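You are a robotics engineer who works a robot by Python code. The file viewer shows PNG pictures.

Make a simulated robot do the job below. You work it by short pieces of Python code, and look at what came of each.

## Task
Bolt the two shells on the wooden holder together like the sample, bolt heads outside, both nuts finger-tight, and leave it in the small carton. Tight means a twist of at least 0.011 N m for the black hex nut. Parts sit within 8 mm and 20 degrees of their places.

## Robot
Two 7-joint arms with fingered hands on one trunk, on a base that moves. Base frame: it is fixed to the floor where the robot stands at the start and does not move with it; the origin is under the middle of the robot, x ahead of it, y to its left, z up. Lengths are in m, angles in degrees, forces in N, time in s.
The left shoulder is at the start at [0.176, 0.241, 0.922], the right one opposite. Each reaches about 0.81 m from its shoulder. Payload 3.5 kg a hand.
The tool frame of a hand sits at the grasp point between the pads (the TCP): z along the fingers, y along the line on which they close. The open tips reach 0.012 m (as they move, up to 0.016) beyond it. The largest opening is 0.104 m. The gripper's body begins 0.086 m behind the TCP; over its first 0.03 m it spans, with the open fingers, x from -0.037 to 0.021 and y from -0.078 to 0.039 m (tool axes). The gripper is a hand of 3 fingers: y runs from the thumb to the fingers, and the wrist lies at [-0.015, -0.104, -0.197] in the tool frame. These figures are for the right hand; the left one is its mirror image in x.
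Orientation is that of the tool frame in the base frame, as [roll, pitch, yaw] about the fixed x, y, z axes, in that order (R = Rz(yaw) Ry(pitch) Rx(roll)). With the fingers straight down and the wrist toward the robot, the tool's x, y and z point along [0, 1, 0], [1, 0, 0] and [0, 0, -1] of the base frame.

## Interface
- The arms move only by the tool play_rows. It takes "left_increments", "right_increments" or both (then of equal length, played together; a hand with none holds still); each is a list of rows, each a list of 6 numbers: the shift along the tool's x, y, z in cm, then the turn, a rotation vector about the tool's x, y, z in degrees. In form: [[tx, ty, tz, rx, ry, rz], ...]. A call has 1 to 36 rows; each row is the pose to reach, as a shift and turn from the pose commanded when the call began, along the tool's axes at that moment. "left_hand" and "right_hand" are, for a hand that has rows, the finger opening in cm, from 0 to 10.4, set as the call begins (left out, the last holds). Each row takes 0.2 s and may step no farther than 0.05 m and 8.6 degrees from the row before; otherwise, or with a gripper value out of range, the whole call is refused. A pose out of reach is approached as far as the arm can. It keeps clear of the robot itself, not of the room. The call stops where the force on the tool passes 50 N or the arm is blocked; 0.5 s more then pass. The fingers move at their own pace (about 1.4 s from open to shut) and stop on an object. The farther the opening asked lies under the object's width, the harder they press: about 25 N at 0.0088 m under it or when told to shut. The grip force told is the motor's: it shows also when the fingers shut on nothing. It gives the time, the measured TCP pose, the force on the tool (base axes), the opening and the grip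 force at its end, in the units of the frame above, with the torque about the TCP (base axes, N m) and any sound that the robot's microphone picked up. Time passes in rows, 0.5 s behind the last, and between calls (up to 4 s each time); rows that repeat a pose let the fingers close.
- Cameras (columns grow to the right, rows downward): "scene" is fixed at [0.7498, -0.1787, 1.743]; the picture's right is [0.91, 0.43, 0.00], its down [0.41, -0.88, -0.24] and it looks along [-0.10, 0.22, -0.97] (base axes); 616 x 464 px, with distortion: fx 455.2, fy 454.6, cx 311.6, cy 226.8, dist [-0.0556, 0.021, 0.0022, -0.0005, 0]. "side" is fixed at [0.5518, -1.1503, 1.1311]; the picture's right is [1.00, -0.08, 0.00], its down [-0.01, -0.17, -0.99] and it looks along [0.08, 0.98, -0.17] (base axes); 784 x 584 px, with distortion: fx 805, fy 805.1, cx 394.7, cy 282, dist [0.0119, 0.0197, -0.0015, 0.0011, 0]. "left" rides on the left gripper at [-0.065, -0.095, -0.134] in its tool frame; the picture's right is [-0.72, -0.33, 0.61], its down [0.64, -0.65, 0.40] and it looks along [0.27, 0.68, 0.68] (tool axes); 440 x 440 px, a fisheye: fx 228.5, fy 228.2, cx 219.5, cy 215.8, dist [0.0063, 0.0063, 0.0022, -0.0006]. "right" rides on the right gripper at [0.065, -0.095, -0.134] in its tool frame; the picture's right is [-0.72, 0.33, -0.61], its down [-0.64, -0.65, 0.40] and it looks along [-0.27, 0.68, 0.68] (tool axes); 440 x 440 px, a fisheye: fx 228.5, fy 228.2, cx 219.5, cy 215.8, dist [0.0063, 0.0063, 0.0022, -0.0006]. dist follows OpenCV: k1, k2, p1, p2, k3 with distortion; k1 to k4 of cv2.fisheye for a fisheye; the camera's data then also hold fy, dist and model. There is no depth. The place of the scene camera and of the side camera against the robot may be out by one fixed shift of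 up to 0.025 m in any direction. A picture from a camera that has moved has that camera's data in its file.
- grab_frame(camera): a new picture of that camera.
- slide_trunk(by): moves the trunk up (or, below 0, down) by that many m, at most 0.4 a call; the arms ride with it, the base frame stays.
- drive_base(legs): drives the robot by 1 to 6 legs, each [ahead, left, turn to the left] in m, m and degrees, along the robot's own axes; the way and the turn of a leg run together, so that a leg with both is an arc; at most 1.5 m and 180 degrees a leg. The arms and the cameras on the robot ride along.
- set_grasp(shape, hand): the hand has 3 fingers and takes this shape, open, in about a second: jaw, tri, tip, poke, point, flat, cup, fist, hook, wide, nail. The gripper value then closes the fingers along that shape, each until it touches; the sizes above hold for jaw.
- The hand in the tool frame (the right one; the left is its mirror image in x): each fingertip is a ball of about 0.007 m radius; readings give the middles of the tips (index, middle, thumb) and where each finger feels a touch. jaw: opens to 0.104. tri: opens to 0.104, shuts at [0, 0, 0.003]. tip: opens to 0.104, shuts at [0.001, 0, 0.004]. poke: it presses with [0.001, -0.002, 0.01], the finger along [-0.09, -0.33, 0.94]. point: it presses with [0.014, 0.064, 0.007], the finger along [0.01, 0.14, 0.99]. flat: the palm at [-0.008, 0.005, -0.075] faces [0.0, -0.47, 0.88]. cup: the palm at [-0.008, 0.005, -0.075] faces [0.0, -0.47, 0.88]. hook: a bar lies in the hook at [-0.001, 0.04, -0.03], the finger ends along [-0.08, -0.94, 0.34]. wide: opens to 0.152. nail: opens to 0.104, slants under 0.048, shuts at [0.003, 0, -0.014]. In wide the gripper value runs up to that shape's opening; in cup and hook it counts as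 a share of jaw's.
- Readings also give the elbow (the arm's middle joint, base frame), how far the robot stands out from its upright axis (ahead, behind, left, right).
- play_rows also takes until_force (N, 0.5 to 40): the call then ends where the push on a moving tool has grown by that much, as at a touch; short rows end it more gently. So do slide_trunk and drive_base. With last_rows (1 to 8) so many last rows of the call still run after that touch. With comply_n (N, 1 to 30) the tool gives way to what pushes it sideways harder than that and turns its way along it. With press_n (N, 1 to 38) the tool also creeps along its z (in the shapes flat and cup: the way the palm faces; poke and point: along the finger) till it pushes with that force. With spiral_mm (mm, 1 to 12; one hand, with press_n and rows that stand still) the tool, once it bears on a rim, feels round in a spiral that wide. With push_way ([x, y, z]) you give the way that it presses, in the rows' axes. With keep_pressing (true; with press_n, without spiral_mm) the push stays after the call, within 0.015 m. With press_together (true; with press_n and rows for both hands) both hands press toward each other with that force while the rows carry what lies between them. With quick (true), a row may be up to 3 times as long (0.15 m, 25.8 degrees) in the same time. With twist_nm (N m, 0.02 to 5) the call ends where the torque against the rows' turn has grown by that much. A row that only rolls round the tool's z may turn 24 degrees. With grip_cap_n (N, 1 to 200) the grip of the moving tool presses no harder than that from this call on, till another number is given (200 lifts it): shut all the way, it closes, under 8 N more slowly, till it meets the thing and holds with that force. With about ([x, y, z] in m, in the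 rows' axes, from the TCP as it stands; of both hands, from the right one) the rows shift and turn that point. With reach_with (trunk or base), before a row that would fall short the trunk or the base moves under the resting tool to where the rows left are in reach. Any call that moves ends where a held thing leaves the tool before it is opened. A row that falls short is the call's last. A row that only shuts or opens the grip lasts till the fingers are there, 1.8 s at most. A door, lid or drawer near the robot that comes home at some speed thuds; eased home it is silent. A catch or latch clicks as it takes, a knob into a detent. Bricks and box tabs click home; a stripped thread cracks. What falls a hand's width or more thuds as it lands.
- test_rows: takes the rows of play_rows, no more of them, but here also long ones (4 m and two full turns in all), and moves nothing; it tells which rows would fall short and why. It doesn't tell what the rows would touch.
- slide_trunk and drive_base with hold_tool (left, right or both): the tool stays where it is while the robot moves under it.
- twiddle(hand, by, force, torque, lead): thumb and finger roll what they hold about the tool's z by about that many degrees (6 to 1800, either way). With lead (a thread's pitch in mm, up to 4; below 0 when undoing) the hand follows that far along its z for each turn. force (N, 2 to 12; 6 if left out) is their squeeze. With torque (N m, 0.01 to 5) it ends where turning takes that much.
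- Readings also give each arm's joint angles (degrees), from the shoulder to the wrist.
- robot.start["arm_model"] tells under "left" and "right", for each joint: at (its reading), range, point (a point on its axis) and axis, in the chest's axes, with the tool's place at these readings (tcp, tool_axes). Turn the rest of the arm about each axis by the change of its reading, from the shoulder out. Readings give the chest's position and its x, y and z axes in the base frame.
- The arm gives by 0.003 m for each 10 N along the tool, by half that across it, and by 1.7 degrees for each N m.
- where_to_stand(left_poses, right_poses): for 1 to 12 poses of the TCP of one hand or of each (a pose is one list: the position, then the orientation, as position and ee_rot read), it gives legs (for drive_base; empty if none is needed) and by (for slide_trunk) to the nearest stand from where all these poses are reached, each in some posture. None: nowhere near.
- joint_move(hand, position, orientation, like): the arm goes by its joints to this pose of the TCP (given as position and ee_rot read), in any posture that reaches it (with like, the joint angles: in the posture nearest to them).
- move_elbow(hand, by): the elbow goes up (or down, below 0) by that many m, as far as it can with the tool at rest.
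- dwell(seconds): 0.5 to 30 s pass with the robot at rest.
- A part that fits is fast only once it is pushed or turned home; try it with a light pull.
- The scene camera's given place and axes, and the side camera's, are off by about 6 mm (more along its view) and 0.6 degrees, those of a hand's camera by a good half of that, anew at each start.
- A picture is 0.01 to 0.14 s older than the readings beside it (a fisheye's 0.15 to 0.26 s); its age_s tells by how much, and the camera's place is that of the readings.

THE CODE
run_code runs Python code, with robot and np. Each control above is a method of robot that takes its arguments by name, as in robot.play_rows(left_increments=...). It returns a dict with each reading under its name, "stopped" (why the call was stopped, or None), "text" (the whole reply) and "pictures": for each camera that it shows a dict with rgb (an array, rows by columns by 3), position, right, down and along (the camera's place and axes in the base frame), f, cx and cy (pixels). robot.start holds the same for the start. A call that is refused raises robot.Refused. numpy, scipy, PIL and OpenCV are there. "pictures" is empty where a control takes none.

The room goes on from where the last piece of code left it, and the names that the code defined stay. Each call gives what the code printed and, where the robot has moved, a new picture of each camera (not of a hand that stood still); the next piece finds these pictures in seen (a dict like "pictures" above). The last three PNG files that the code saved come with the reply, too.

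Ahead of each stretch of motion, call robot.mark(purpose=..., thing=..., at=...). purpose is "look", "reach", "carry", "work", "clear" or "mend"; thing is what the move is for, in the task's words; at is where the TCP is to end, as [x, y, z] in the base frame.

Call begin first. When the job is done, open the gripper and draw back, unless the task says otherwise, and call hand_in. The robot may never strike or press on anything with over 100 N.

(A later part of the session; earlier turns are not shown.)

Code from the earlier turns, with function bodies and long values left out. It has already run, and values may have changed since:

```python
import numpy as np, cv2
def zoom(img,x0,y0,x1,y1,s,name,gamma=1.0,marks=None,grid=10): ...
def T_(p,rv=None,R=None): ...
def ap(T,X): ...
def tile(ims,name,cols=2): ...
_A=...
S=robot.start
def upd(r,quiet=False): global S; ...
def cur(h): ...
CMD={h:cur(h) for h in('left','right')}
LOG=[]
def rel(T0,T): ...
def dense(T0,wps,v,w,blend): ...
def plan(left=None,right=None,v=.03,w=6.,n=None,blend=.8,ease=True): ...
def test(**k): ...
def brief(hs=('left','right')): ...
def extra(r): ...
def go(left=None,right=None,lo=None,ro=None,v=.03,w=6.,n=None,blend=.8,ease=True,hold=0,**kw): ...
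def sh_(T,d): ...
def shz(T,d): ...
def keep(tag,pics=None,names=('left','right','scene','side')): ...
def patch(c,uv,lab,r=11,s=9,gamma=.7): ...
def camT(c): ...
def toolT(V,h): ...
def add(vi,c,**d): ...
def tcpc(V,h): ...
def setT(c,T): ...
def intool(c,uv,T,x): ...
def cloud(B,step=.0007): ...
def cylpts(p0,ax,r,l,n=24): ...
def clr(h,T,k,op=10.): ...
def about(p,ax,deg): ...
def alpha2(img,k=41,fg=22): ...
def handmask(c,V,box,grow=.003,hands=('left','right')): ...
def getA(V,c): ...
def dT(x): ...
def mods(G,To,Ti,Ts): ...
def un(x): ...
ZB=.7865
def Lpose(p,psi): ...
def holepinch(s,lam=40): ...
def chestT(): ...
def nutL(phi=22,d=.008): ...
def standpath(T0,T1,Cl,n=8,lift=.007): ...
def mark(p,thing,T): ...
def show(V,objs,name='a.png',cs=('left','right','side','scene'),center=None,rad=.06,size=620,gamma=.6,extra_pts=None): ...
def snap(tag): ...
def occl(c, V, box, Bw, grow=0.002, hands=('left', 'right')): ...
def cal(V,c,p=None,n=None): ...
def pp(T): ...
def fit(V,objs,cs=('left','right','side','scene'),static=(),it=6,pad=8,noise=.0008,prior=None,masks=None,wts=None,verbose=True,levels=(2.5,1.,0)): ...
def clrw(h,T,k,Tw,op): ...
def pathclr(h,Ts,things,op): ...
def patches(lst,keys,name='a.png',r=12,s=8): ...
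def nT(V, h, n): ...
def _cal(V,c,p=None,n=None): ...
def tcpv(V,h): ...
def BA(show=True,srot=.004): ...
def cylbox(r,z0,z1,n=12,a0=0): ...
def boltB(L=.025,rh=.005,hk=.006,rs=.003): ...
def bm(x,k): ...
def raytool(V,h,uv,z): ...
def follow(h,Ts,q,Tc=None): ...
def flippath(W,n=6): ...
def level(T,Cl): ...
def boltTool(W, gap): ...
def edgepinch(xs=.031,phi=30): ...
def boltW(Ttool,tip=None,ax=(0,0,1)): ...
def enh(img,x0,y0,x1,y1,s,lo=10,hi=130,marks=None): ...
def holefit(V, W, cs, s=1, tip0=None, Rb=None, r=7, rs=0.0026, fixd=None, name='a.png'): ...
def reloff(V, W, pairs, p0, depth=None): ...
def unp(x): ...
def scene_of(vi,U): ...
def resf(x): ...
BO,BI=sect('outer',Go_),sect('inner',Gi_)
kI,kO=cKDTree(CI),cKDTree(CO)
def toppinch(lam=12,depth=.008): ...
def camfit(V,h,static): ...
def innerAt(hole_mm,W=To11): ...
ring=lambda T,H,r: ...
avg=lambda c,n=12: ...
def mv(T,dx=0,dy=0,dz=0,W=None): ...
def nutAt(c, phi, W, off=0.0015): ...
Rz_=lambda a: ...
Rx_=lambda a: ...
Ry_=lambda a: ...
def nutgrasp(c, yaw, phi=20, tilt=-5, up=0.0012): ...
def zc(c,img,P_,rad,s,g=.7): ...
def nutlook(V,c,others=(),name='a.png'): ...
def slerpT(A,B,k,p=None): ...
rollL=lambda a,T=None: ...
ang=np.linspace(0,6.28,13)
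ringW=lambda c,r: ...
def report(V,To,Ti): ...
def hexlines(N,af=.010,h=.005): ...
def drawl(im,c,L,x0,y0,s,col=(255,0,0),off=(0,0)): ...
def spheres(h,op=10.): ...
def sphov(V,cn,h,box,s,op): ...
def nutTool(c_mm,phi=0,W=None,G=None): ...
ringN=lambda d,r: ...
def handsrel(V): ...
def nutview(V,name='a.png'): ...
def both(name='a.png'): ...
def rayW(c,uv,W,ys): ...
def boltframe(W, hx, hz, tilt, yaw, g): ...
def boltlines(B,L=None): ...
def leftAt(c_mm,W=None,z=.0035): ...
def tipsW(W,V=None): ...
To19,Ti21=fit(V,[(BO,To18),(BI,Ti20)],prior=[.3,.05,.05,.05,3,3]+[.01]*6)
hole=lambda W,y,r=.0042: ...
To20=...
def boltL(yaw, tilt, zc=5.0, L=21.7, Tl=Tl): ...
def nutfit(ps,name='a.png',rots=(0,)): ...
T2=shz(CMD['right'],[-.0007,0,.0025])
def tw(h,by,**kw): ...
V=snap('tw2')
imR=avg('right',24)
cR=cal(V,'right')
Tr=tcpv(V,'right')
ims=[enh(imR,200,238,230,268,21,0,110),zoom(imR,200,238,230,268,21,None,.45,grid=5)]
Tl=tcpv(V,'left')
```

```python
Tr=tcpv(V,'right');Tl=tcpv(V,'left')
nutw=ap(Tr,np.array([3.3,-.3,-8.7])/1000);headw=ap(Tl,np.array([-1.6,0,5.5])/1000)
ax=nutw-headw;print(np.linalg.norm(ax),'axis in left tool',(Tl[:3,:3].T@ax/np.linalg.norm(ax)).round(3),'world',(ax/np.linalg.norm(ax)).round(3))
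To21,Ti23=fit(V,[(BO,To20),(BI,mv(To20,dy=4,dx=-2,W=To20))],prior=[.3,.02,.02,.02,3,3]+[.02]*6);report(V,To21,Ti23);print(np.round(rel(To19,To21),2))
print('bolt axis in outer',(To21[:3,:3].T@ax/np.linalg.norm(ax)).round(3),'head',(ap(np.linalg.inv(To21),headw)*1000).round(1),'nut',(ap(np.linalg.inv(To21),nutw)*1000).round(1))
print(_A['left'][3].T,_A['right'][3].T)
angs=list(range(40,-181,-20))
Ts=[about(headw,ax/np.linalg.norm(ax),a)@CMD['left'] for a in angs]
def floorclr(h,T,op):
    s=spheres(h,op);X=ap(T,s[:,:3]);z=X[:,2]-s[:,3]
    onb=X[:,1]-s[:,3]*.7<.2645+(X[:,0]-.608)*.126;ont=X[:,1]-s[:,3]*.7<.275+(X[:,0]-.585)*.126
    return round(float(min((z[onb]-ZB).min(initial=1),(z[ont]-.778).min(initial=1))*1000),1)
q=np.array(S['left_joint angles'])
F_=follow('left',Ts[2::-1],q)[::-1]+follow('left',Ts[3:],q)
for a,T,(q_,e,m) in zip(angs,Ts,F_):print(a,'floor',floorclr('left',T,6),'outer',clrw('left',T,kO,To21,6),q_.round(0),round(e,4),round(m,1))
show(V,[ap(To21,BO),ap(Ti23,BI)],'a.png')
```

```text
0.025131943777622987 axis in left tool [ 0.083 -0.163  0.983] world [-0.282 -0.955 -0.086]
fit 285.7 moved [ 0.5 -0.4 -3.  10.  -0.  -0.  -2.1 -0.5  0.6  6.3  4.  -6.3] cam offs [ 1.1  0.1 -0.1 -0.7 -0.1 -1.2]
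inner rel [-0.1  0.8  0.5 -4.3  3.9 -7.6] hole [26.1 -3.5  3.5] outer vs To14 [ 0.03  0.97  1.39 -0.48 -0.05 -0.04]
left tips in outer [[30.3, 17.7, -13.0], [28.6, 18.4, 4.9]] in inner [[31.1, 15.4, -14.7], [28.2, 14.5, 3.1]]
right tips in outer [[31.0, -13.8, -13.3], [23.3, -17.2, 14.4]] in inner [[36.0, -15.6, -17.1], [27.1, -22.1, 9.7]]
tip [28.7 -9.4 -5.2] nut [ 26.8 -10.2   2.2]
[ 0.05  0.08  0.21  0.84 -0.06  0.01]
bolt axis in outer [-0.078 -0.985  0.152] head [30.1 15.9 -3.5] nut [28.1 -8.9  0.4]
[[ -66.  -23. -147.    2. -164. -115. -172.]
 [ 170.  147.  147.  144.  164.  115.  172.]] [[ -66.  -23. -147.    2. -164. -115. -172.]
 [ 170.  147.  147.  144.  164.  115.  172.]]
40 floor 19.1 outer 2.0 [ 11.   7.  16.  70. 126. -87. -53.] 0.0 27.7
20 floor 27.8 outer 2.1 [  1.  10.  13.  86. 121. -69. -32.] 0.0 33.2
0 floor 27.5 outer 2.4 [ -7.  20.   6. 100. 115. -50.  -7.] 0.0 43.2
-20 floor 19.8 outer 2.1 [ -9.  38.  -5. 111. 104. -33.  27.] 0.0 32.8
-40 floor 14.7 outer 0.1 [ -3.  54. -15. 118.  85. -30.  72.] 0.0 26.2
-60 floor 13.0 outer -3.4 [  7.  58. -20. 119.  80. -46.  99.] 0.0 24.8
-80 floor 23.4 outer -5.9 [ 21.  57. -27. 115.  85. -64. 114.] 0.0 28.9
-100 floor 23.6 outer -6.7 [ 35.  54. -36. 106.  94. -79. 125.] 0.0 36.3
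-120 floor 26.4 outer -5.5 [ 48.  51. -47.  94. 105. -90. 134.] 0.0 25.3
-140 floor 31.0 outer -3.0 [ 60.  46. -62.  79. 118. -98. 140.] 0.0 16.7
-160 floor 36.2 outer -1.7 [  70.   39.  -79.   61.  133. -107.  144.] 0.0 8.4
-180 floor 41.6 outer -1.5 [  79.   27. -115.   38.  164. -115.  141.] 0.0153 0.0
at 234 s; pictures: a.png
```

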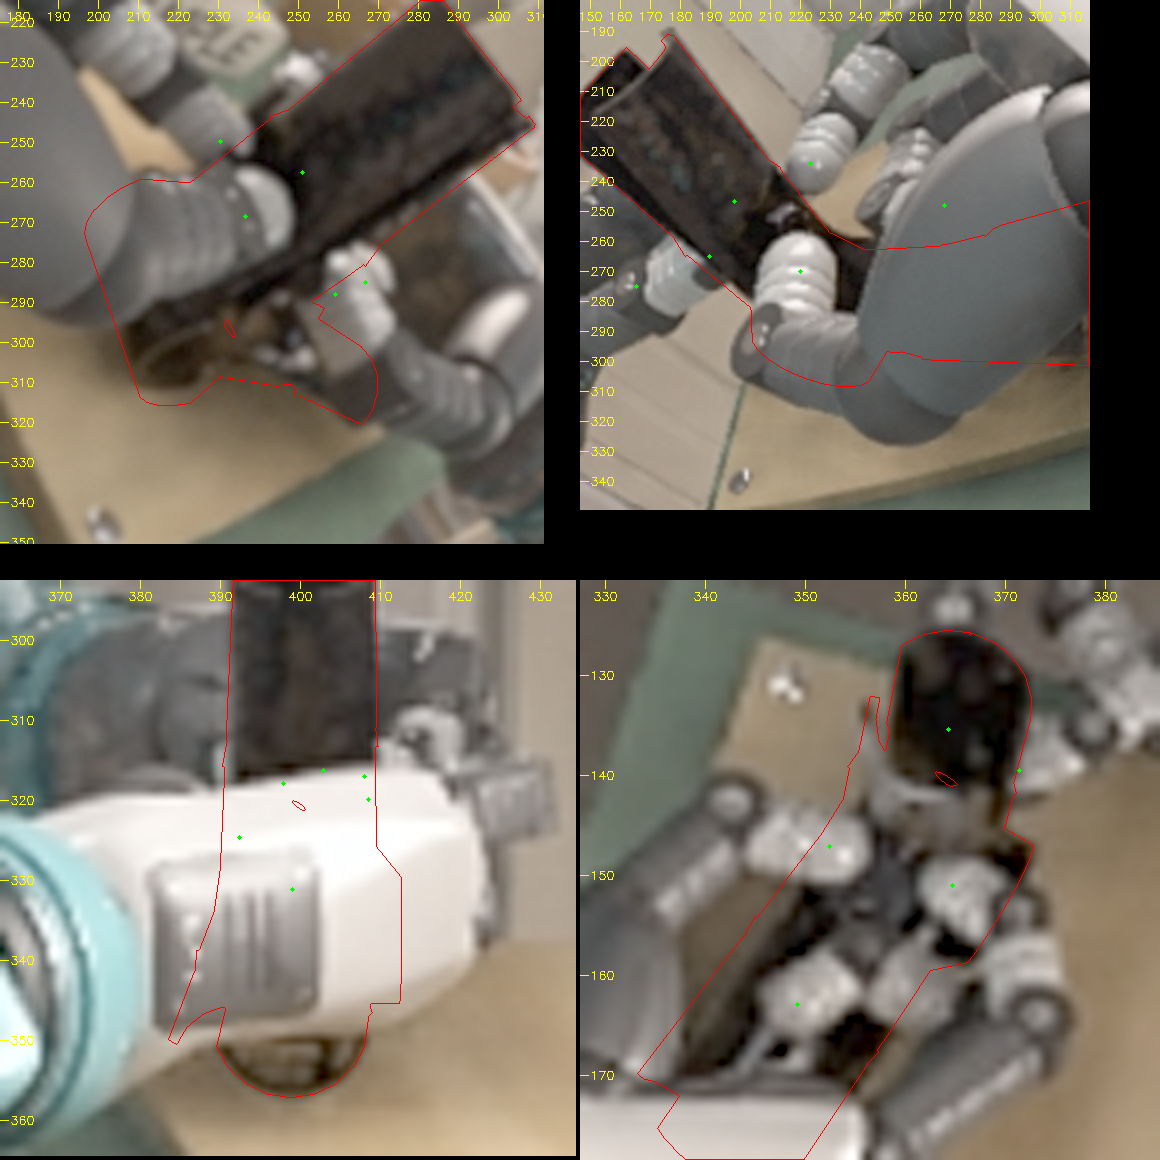

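```python
CMD['right']=sh_(CMD['right'],np.array([-.0002,-.0022,0]))   # the twiddle gave way
TR=shz(CMD['right'],[0,0,.002])
mark('reach','nut',TR)
r=go(right=TR,ro=0,n=2,hold=4,grip_cap_n=7,ease=False)
TL=mv(CMD['left'],dz=2.5,dx=-1,W=To21);TR=mv(CMD['right'],dz=-1,W=To21)
mark('work','bolt',TL)
r=go(left=TL,right=TR,n=3,hold=2,ease=False)
V=snap('squared')
both('a.png')
```

```text
t 235.4
  + left_mean force : [0.7, 1.46, -0.08]
  + left_touch : [[-0.0013, 0.005, 0.0046], None, [-0.0022, -0.0052, 0.0024]]
  + right_mean force : [-0.7, -1.58, -0.09]
  + right_touch : [[0.0018, 0.0051, -0.0087], None, [0.0039, -0.0068, -0.0124]]
  + right joints allow a turn about the tool's z of : [10.0, 0.0]
right pos [0.6642, 0.2232, 0.8267] rot [179.7, -84.6, 84.9] F [-1.9, -2.0, 0.4] M [0.0, 0.01, -0.01] open 0.0067 grip 5.4 
   tips [[0.003, 0.0087, -0.0131], [-0.0086, -0.0038, -0.0533], [0.002, -0.0114, -0.0159]] q [24.0, 11.1, -55.9, 90.7, 69.1, -6.1, 35.1] err(tool mm,deg) [ 1.   0.4 -0.6  0.1  0.2  0.1]
t 236.5
  + left_mean force : [2.86, 1.41, 0.41]
  + left_touch : [[-0.0008, 0.0053, 0.0044], None, [-0.0014, -0.0045, 0.0028]]
  + right_mean force : [-1.81, -1.8, -0.14]
  + right_touch : [[0.002, 0.0039, -0.0108], None, [0.0044, -0.0067, -0.0128]]
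  + left joints allow a turn about the tool's z of : [100.0, -200.0]
  + right joints allow a turn about the tool's z of : [10.0, 0.0]
left pos [0.6677, 0.2433, 0.8311] rot [110.1, 89.6, 13.1] F [2.3, 1.1, 0.3] M [-0.03, -0.02, 0.03] open 0.0058 grip 9.3 
   tips [[-0.0019, 0.0101, 0.0041], [0.0095, -0.0027, -0.058], [-0.0006, -0.0095, 0.0018]] q [-7.8, 23.8, 2.3, 100.8, 120.6, -46.3, -10.5] err(tool mm,deg) [ 0.1  1.   0.8 -0.5 -0.2  0. ]
right pos [0.6634, 0.2217, 0.8271] rot [179.7, -84.6, 84.9] F [-2.4, -1.5, 0.1] M [0.03, 0.04, 0.0] open 0.0063 grip 4.9 
   tips [[0.0042, 0.0088, -0.0128], [-0.0085, -0.004, -0.055], [0.002, -0.0114, -0.0159]] q [23.9, 11.0, -55.5, 90.9, 68.7, -6.5, 35.2] err(tool mm,deg) [ 1.3 -1.3 -2.1  0.1  0.2  0.1]
squared 69 left cam-cmd [-0.5  1.3  0.2] read-cmd [ 0.9 -0.9 -0.1] rot [-0.6 -0.3  0. ]
squared 69 right cam-cmd [-0.8 -1.   3. ] read-cmd [-1.5 -1.9  1.5] rot [ 0.1  0.2 -0. ]
at 237 s; pictures: scene, right, side, a.png
```

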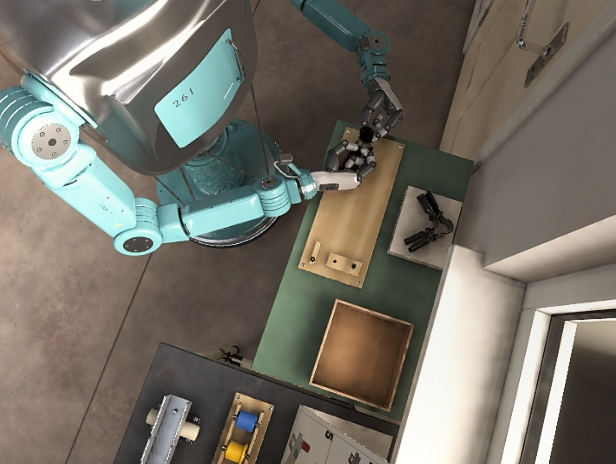

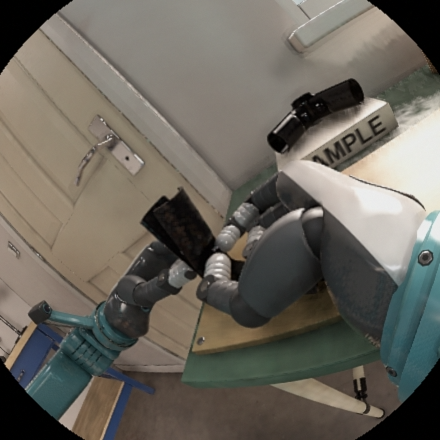

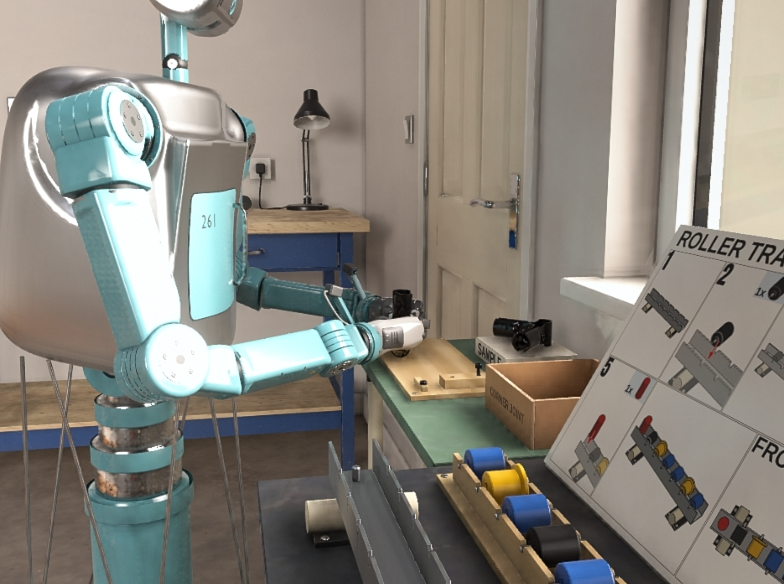

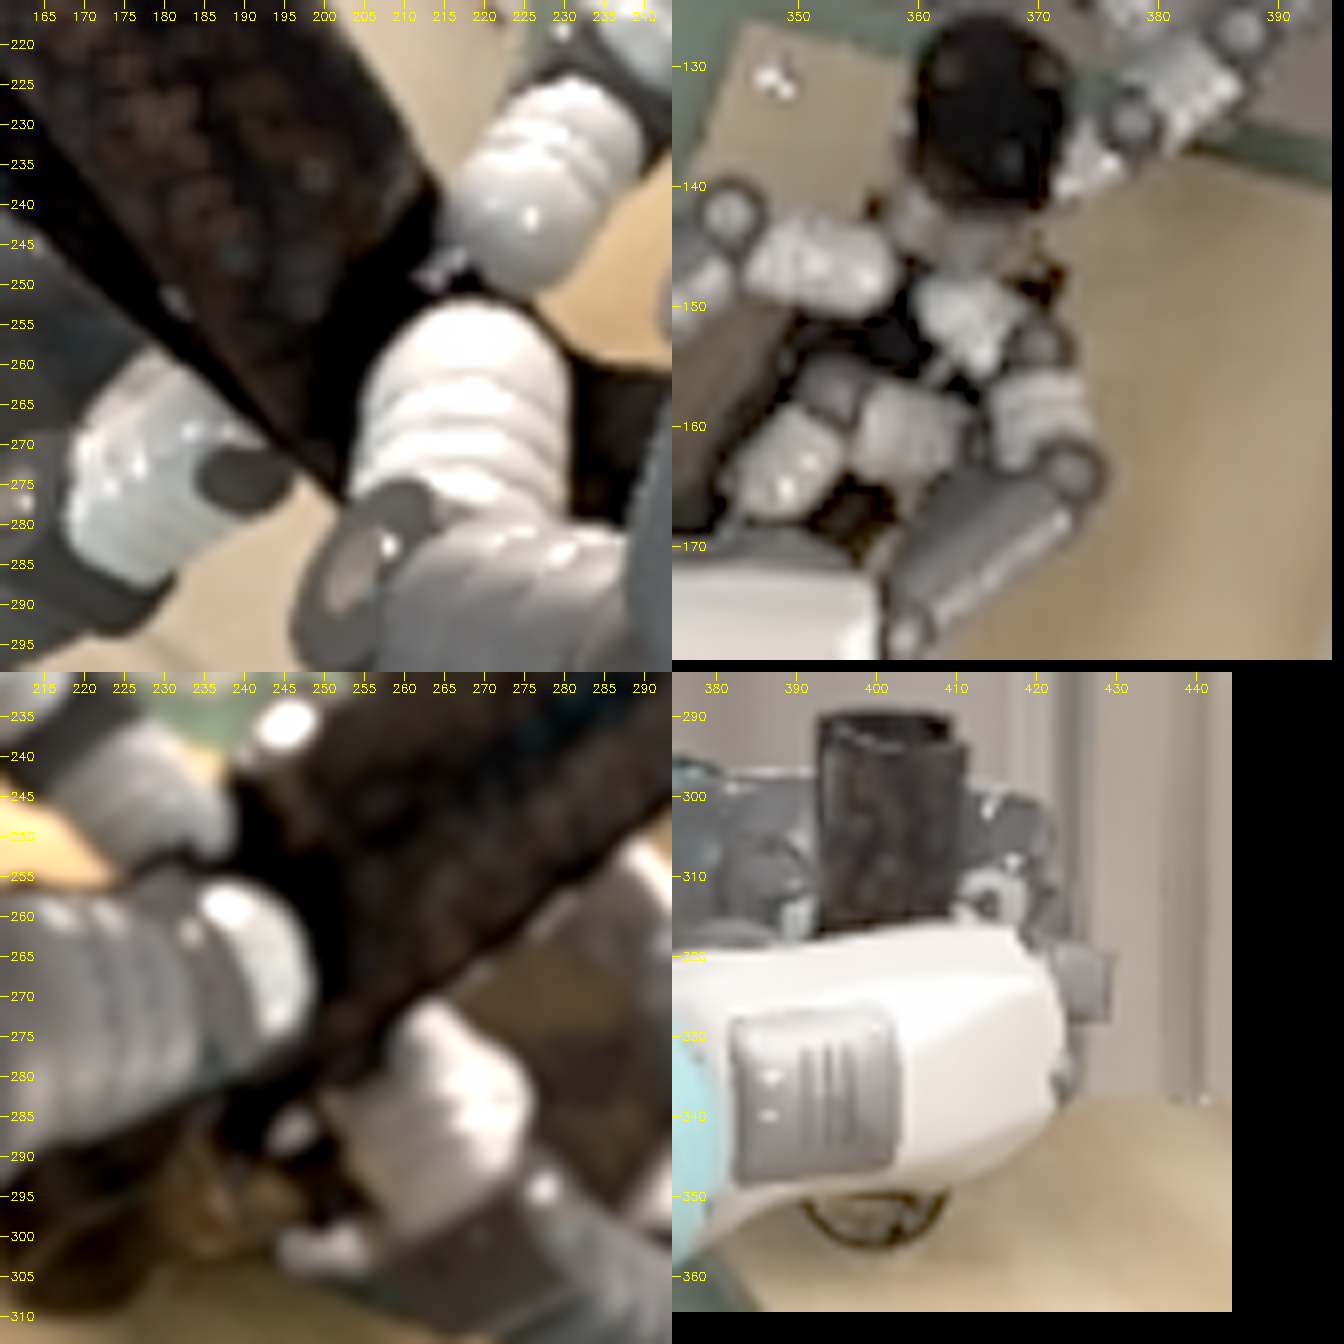

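```python
Tr=tcpv(V,'right');Tl=tcpv(V,'left')
HEAD=np.array([-1.3,0.2,5.2])/1000
AX=np.array([.04,-.13,1.]);AX/=np.linalg.norm(AX)
L1=mv(CMD['left'],dz=-1.2,dx=.3,W=To21)
rollb=lambda a,T=None:(L1 if T is None else T)@about(HEAD,AX,a)
def rowsto(h,Ts,**kw):
    r=upd(robot.play_rows(**{h+'_increments':[rel(CMD[h],T) for T in Ts]},**kw),True);LOG.append(r['text'])
    CMD[h]=Ts[-1] if not r['stopped'] else cur(h);print('t',r['t']);extra(r);return r
mark('work','bolt',rollb(35))
r=rowsto('left',[rollb(a) for a in (3,8,14,20,26,31,35,35,35)],twist_nm=.03)
brief()
both('a.png')
```

```text
t 238.4
  + left_mean force : [1.64, 0.88, -0.13]
  + left_touch : [[-0.0005, 0.0076, 0.0054], None, [-0.0009, -0.0046, 0.0028]]
  + right_mean force : [-1.83, -0.98, 0.14]
  + right_touch : [[0.0018, 0.0035, -0.0103], None, [0.0036, -0.0074, -0.0125]]
  + left joints allow a turn about the tool's z of : [50.0, -220.0]
left pos [0.6679, 0.2423, 0.8312] rot [83.9, 54.6, -14.9] F [2.8, 1.0, -0.6] M [0.01, 0.03, 0.04] open 0.0051 grip 8.9 
   tips [[-0.0001, 0.0101, 0.0037], [0.0095, -0.0027, -0.058], [-0.0003, -0.009, 0.0027]] q [5.1, 11.3, 9.7, 76.7, 131.6, -77.3, -51.5] err(tool mm,deg) [-0.3 -0.8  1.7 -0.3  0.1  0.1]
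right pos [0.6635, 0.2219, 0.8274] rot [179.7, -84.6, 84.9] F [-2.4, -1.3, -0.3] M [0.02, -0.02, -0.01] open 0.0063 grip 5.1 
   tips [[0.0044, 0.0088, -0.014], [-0.0085, -0.004, -0.055], [0.0032, -0.0126, -0.0169]] q [23.9, 10.9, -55.5, 90.8, 68.7, -6.5, 35.2] err(tool mm,deg) [ 1.6 -1.2 -2.   0.1  0.2  0.1]
at 238 s; pictures: scene, left, side, a.png
```

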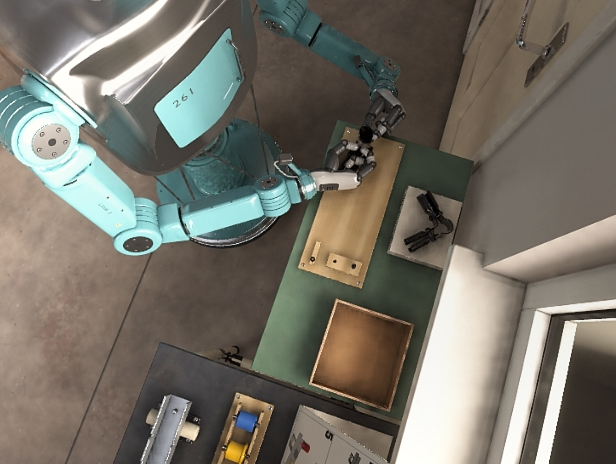

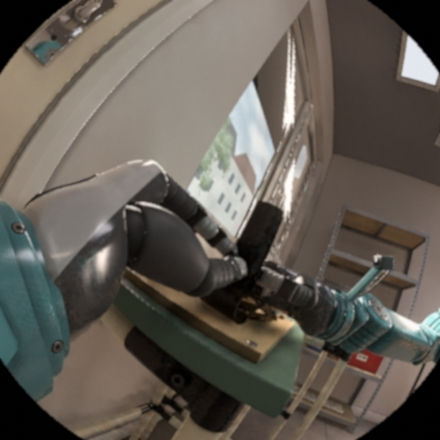

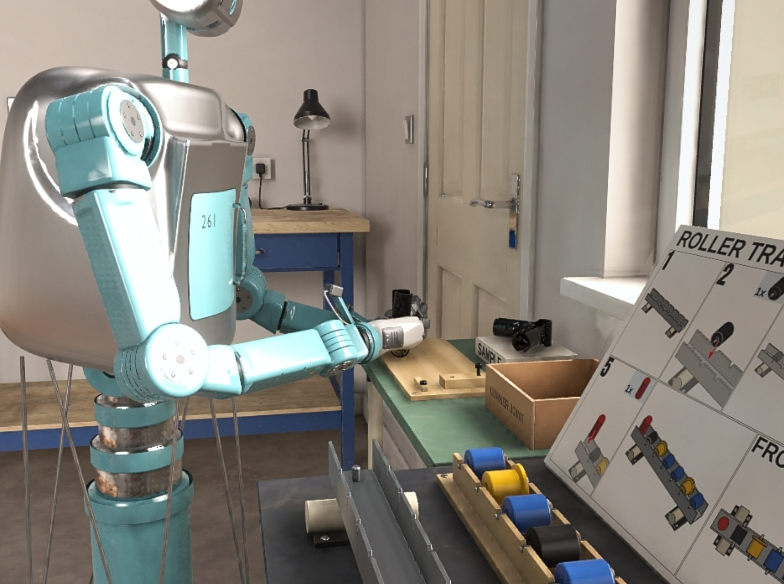

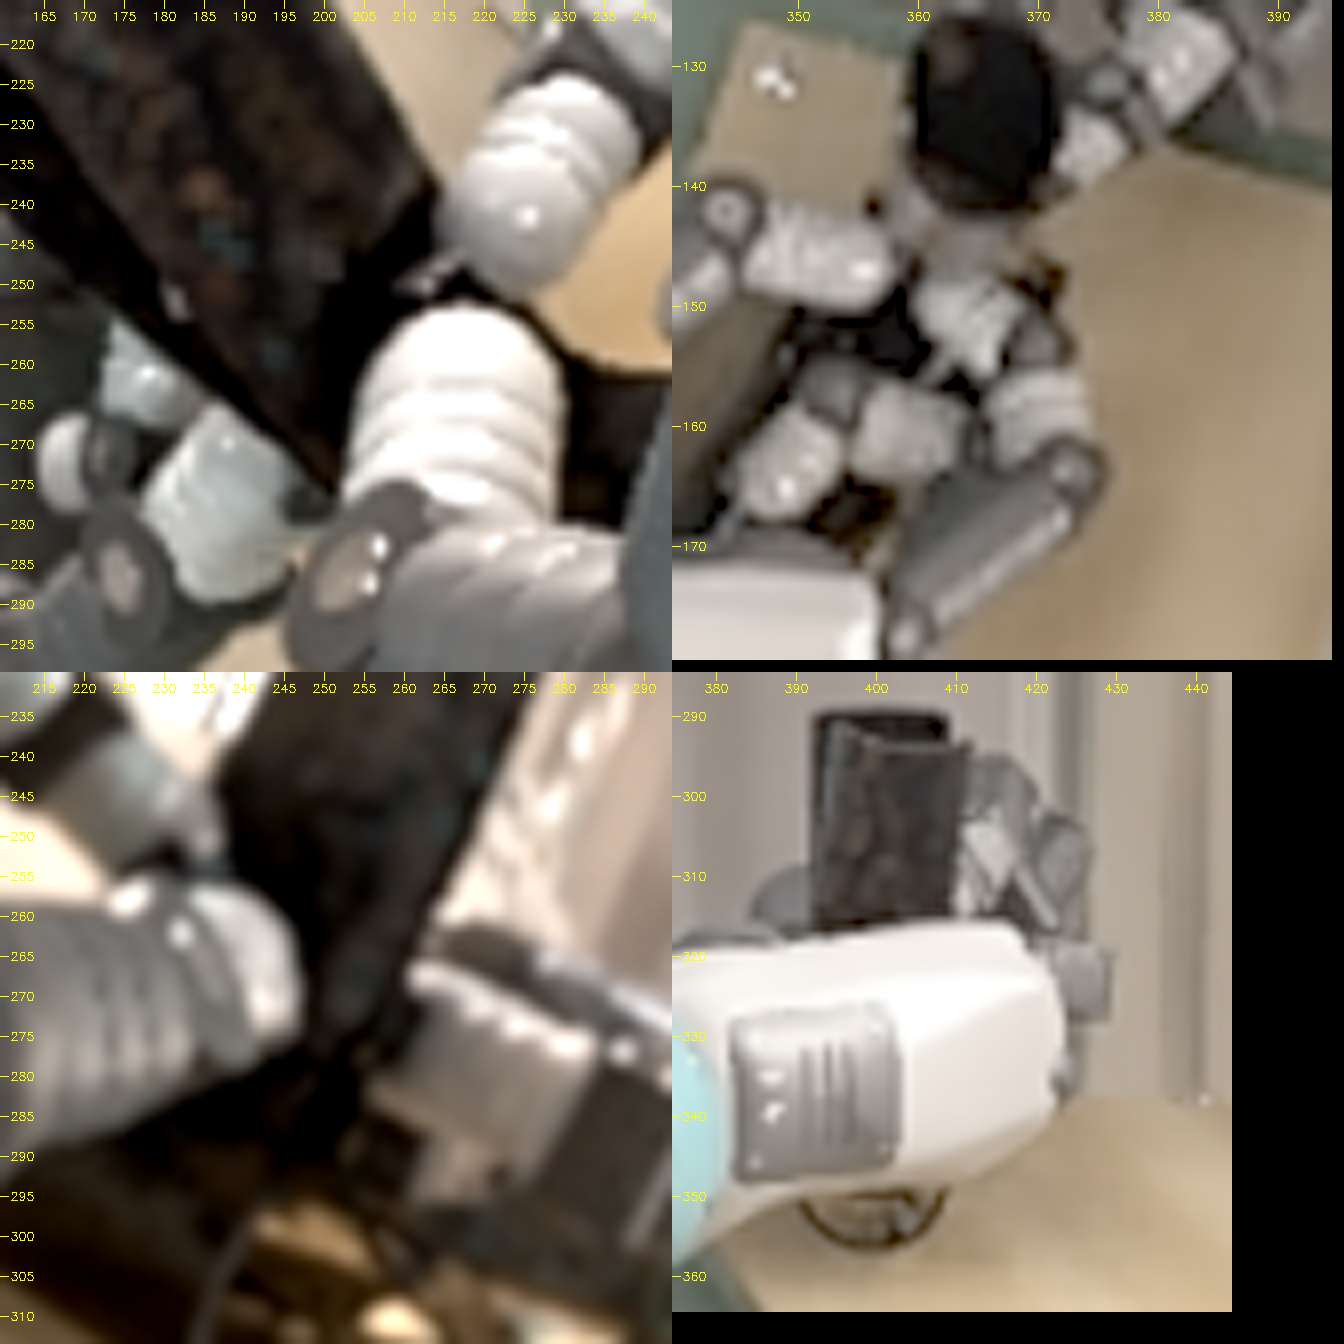

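```python
def dual(TL,TR,**kw):
    r=upd(robot.play_rows(left_increments=[rel(CMD['left'],T) for T in TL],right_increments=[rel(CMD['right'],T) for T in TR],**kw),True);LOG.append(r['text'])
    if r['stopped']:
        CMD['left']=cur('left');CMD['right']=TR[-1];print('STOPPED',r['stopped'],[ (k,v) for k,v in r.items() if 'stopped in' in k])
    else: CMD['left']=TL[-1];CMD['right']=TR[-1]
    return r
def line(r,tag=''):
    f=lambda t:None if t is None else [None if x is None else (np.array(x)*1000).round(1).tolist() for x in t]
    print(tag,'t',r['t'],'FL',r.get('left_mean force',r['left_ft_force']),'FR',r.get('right_mean force',r['right_ft_force']),'op',r['left_opening'],r['right_opening'],'g',r['left_grip_force'],r['right_grip_force'],'\n     L',f(r.get('left_touch')),'R',f(r.get('right_touch')))
def sweep(a,b,step=8.4):
    n=int(np.ceil(abs(b-a)/step))+1;sp=np.ones(n);sp[0]=sp[-1]=.5;u=np.cumsum(sp)/sp.sum();return list(a+(b-a)*u)
ROLL=[35.]
def backswing(to=-35,TR=None,op=1.15):
    TR=CMD['right'] if TR is None else TR
    A=[ROLL[0]]+sweep(ROLL[0],to);TL=[rollb(a) for a in A]
    r=dual(TL,[TR]*len(TL),right_hand=op);ROLL[0]=to;line(r,'back');return r
def stroke(to=32,TR=None,wait=3,tq=.03,hold=1):
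    TR=CMD['right'] if TR is None else TR
    A=[ROLL[0]]*wait+sweep(ROLL[0],to)+[to]*hold;TL=[rollb(a) for a in A]
    r=dual(TL,[TR]*len(TL),right_hand=0,twist_nm=tq)
    ROLL[0]=to if not r['stopped'] else rel(L1,CMD['left'])[5];line(r,'fwd %.0f'%ROLL[0]);return r
mark('work','bolt',rollb(32))
r=backswing(-35,mv(CMD['right'],dz=1.,W=To21))
both('b.png')
```

```text
back t 241.4 FL [0.1, 0.9, 1.1] FR [0.3, -0.6, 0.0] op 0.0049 0.0105 g 8.7 0.0 
     L [[0.0, 5.2, 3.8], None, [-0.6, -4.6, 3.3]] R [[6.7, 14.8, -7.3], [-15.5, -3.9, -36.1], None]
at 241 s; pictures: scene, right, left, side, b.png
```

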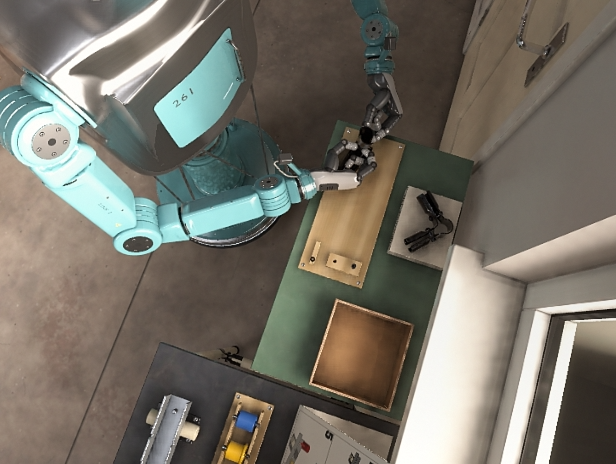

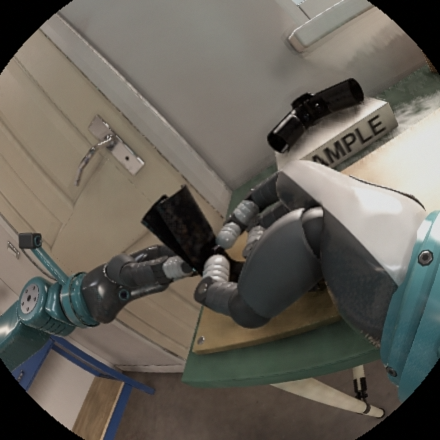

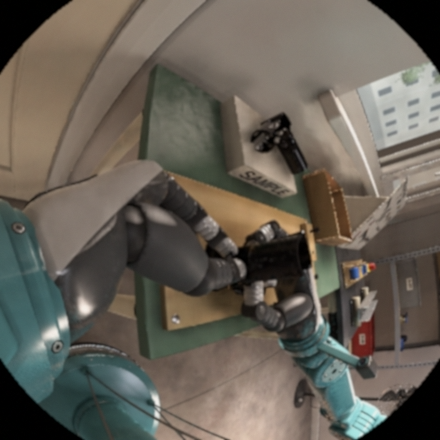

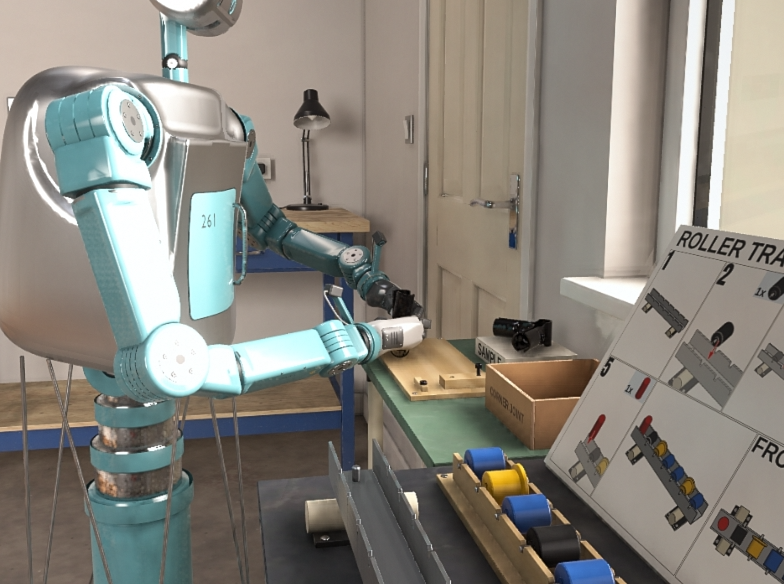

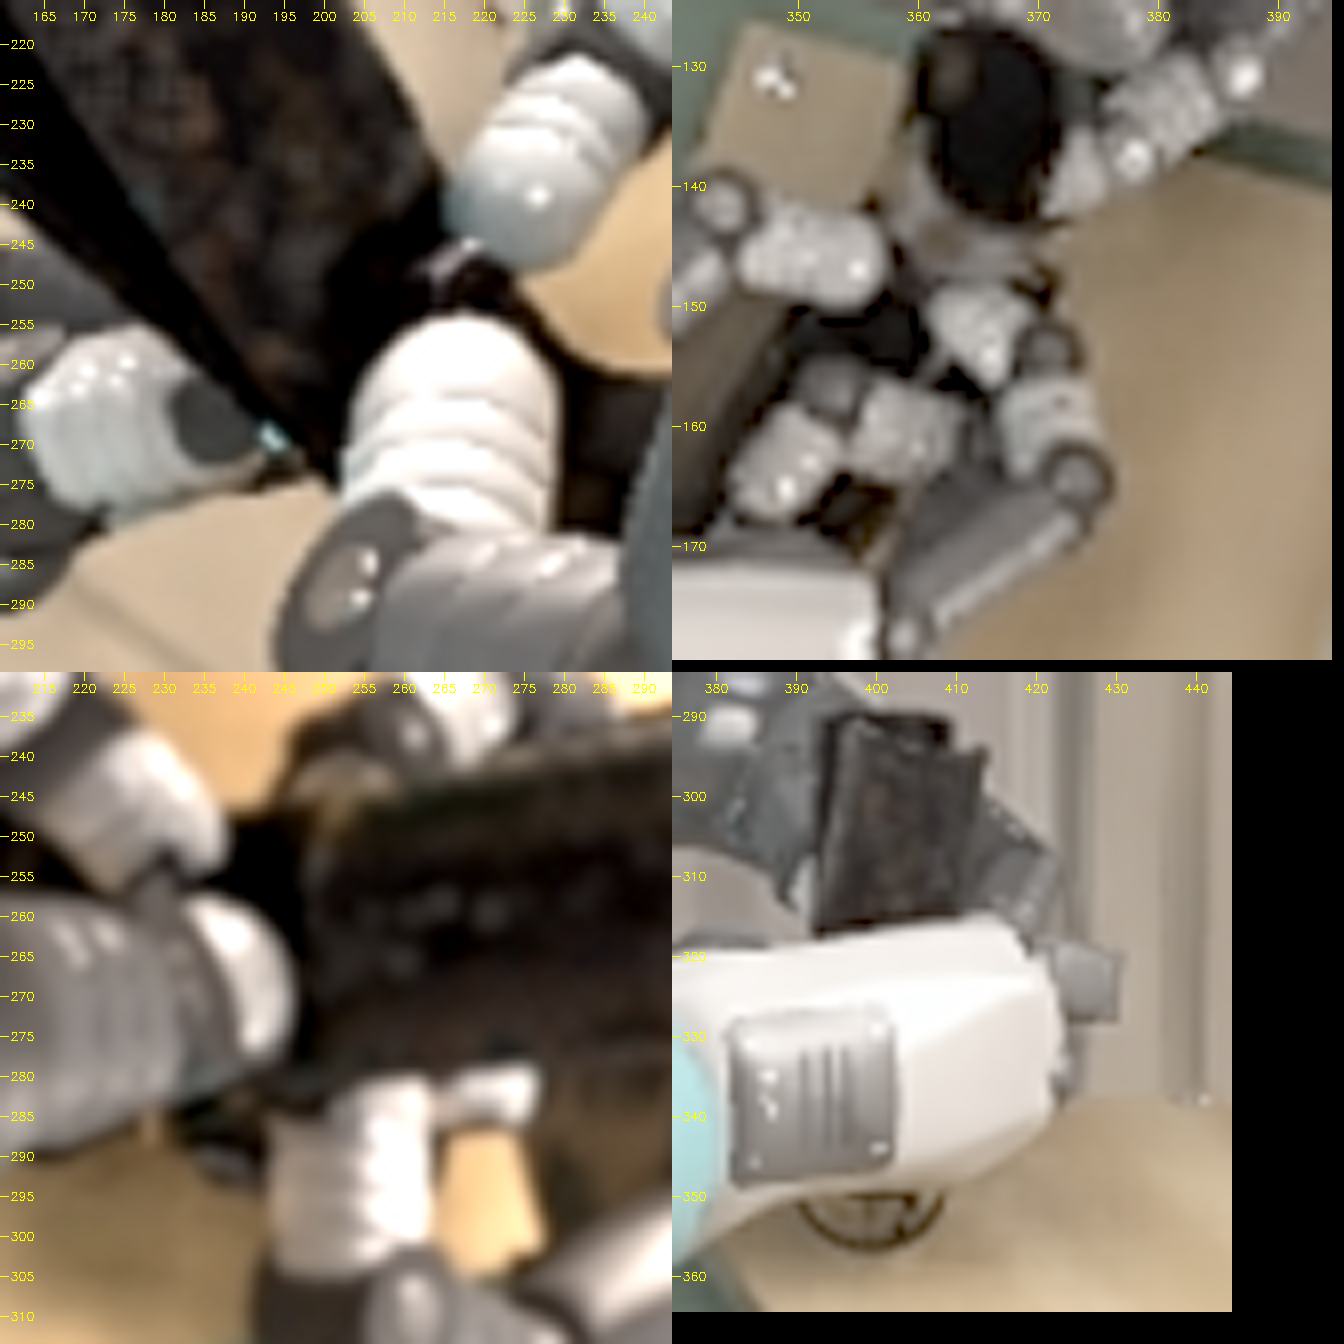

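```python
TURN=[35.]
def cycle(n,adv=.0,lo=-35,hi=32,op=1.15):
    for k in range(n):
        if ROLL[0]>0:
            r=backswing(lo,shz(CMD['right'],[0,0,adv/1000]),op)
            if r['stopped']:return r
        a0=ROLL[0];r=stroke(hi);TURN[0]+=ROLL[0]-a0
        if r['stopped'] or r['right_opening']<.003 or r['left_opening']<.003:break
    print('turned',TURN[0]);return r
r=cycle(3,adv=.1)
both('b.png')
```

```text
fwd 32 t 244.6 FL [0.2, 0.5, 0.5] FR [0.0, -0.6, 1.1] op 0.0048 0.0056 g 9.2 3.3 
     L [[-0.9, 5.5, 4.8], None, [-1.0, -4.4, 3.6]] R [[3.2, 4.6, -12.5], None, [2.5, -6.5, -12.0]]
back t 247.6 FL [-1.2, -1.0, -0.5] FR [-0.1, 1.0, 0.5] op 0.0046 0.0102 g 9.1 0.0 
     L [[-0.8, 4.2, 4.5], None, [-2.1, -6.4, 4.7]] R [[6.8, 9.1, -6.6], [-15.3, -5.1, -34.9], None]
fwd 32 t 250.8 FL [0.0, 0.1, 0.3] FR [-0.3, -1.3, -1.0] op 0.0043 0.006 g 9.3 2.9 
     L [[-2.0, 4.6, 3.8], None, [-0.3, -5.3, 2.7]] R [[2.9, 3.9, -12.6], None, [2.8, -5.9, -11.4]]
back t 253.7 FL [0.2, 0.4, 0.3] FR [-0.3, -0.3, 0.6] op 0.0051 0.0101 g 9.1 0.1 
     L [[-1.2, 3.6, 4.4], None, [-0.4, -5.6, 2.0]] R [None, [-16.0, -3.2, -35.3], [3.7, -6.1, -13.8]]
fwd 32 t 257.2 FL [1.0, 2.4, 0.3] FR [-1.9, -0.7, -0.1] op 0.0051 0.0063 g 9.2 3.2 
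     L [[-1.5, 5.2, 3.4], None, [-1.2, -4.7, 2.7]] R [[2.7, 4.6, -11.3], None, [2.4, -6.0, -12.2]]
turned 236.0
at 257 s; pictures: scene, right, left, side, b.png
```

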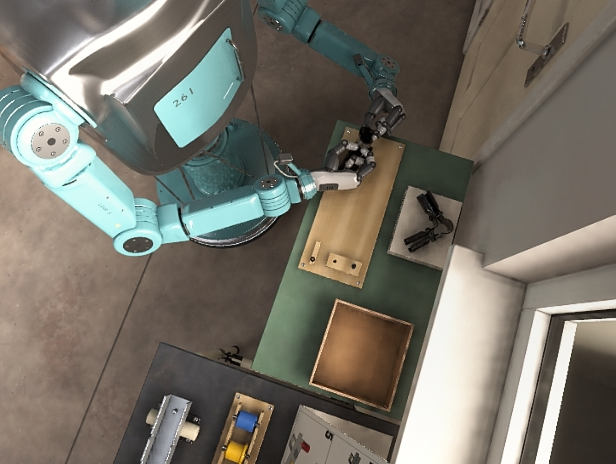

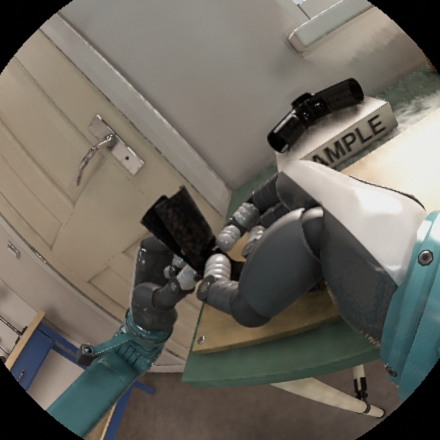

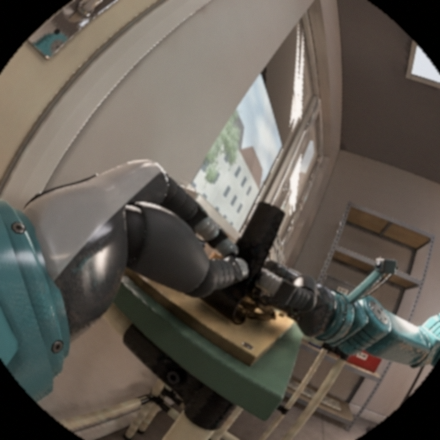

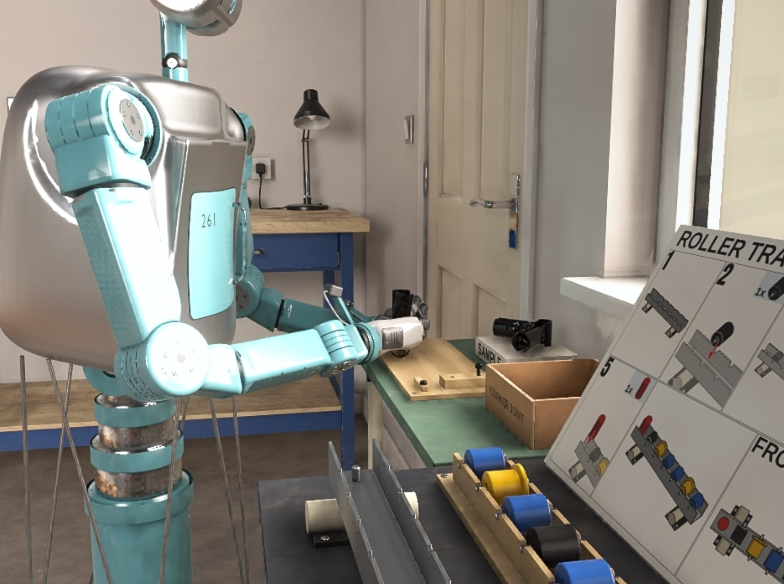

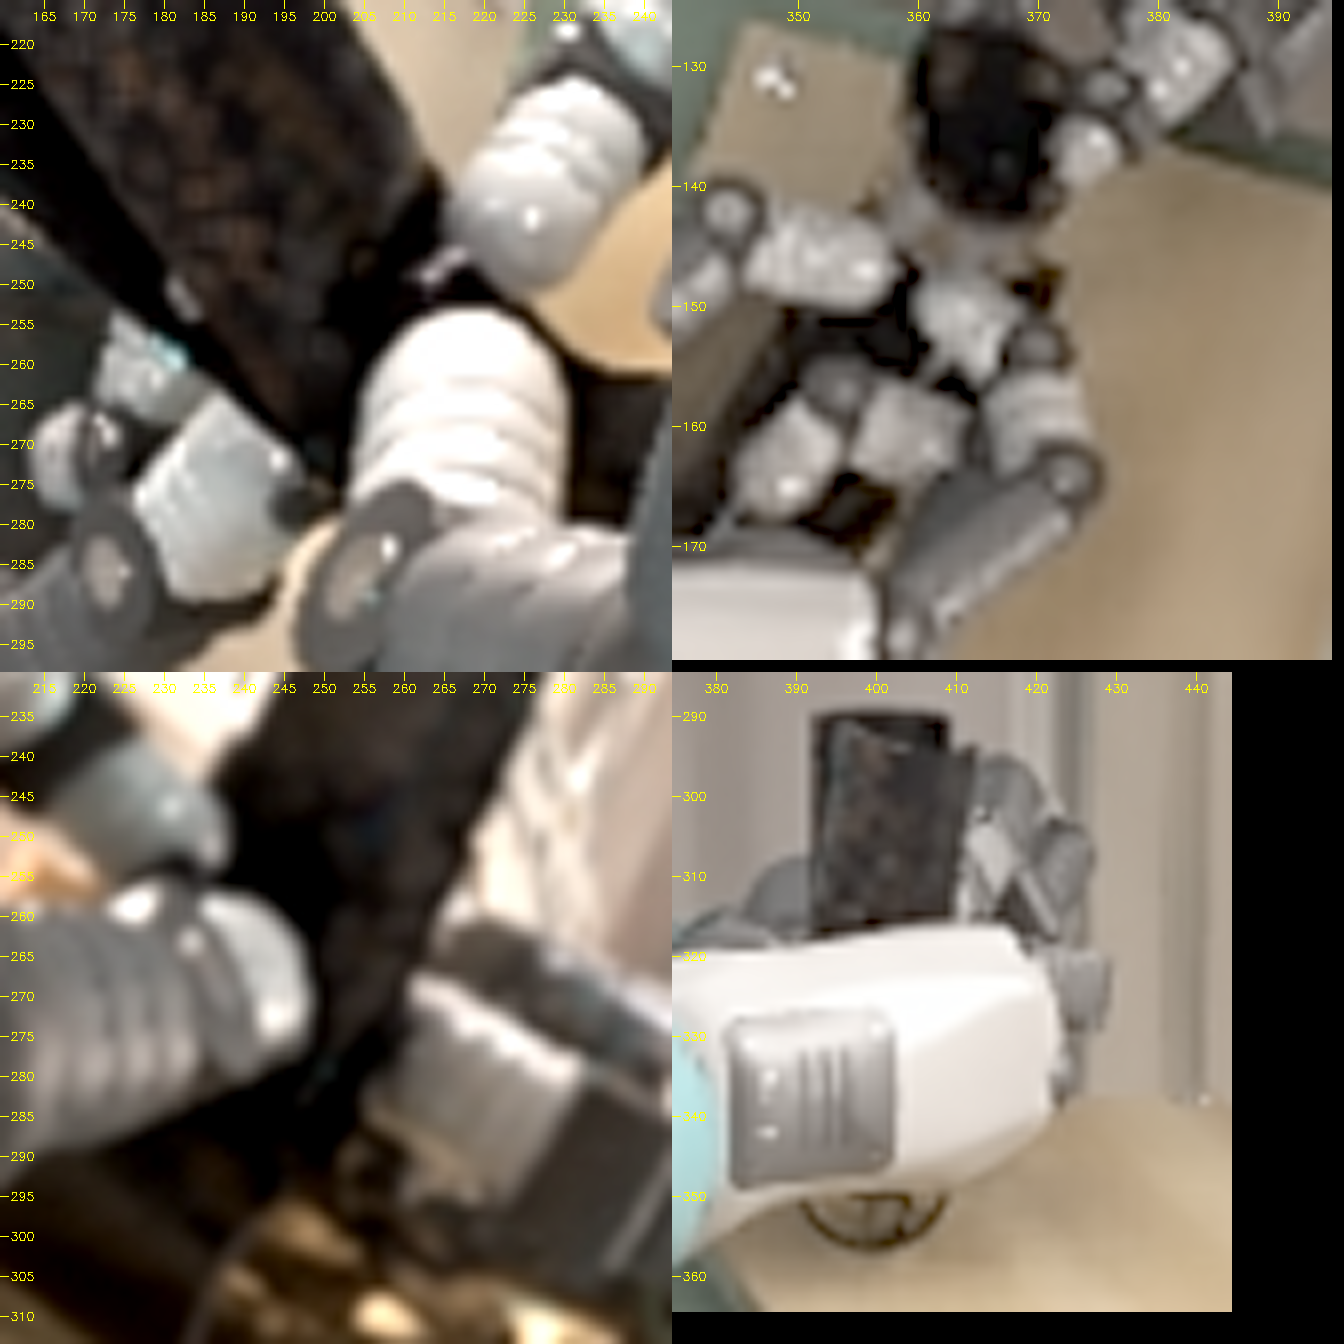

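```python
I0=avg('right',12)
r=backswing(2,None,1.35);I1=avg('right',16)
r=backswing(-35,None,1.35) if False else None
A=sweep(2,-35);r=rowsto('left',[rollb(a) for a in A]);ROLL[0]=-35;line(r);I2=avg('right',16)
tile([enh(i,200,238,230,268,18,0,110) for i in(I0,I1,I2)],'a.png',3)
```

```text
back t 259.4 FL [0.4, -0.3, 1.3] FR [-0.7, 0.6, -0.7] op 0.0028 0.0117 g 8.6 0.1 
     L [[-1.4, 4.7, 4.5], None, [0.2, -4.8, 2.4]] R None
t 261.1
  + left_touch : [[-0.0007, 0.0042, 0.0037], None, [-0.0016, -0.0059, 0.0041]]
  + right_touch : [[0.0078, 0.0105, -0.0071], [-0.0162, -0.0045, -0.0352], None]
  + left joints allow a turn about the tool's z of : [180.0, -170.0]
 t 261.1 FL [0.2, -0.4, -0.1] FR [0.3, -0.5, 0.8] op 0.0029 0.0122 g 9.4 0.0 
     L [[-0.7, 4.2, 3.7], None, [-1.6, -5.9, 4.1]] R [[7.8, 10.5, -7.1], [-16.2, -4.5, -35.2], None]
at 261 s; pictures: scene, right, left, side, a.png
```

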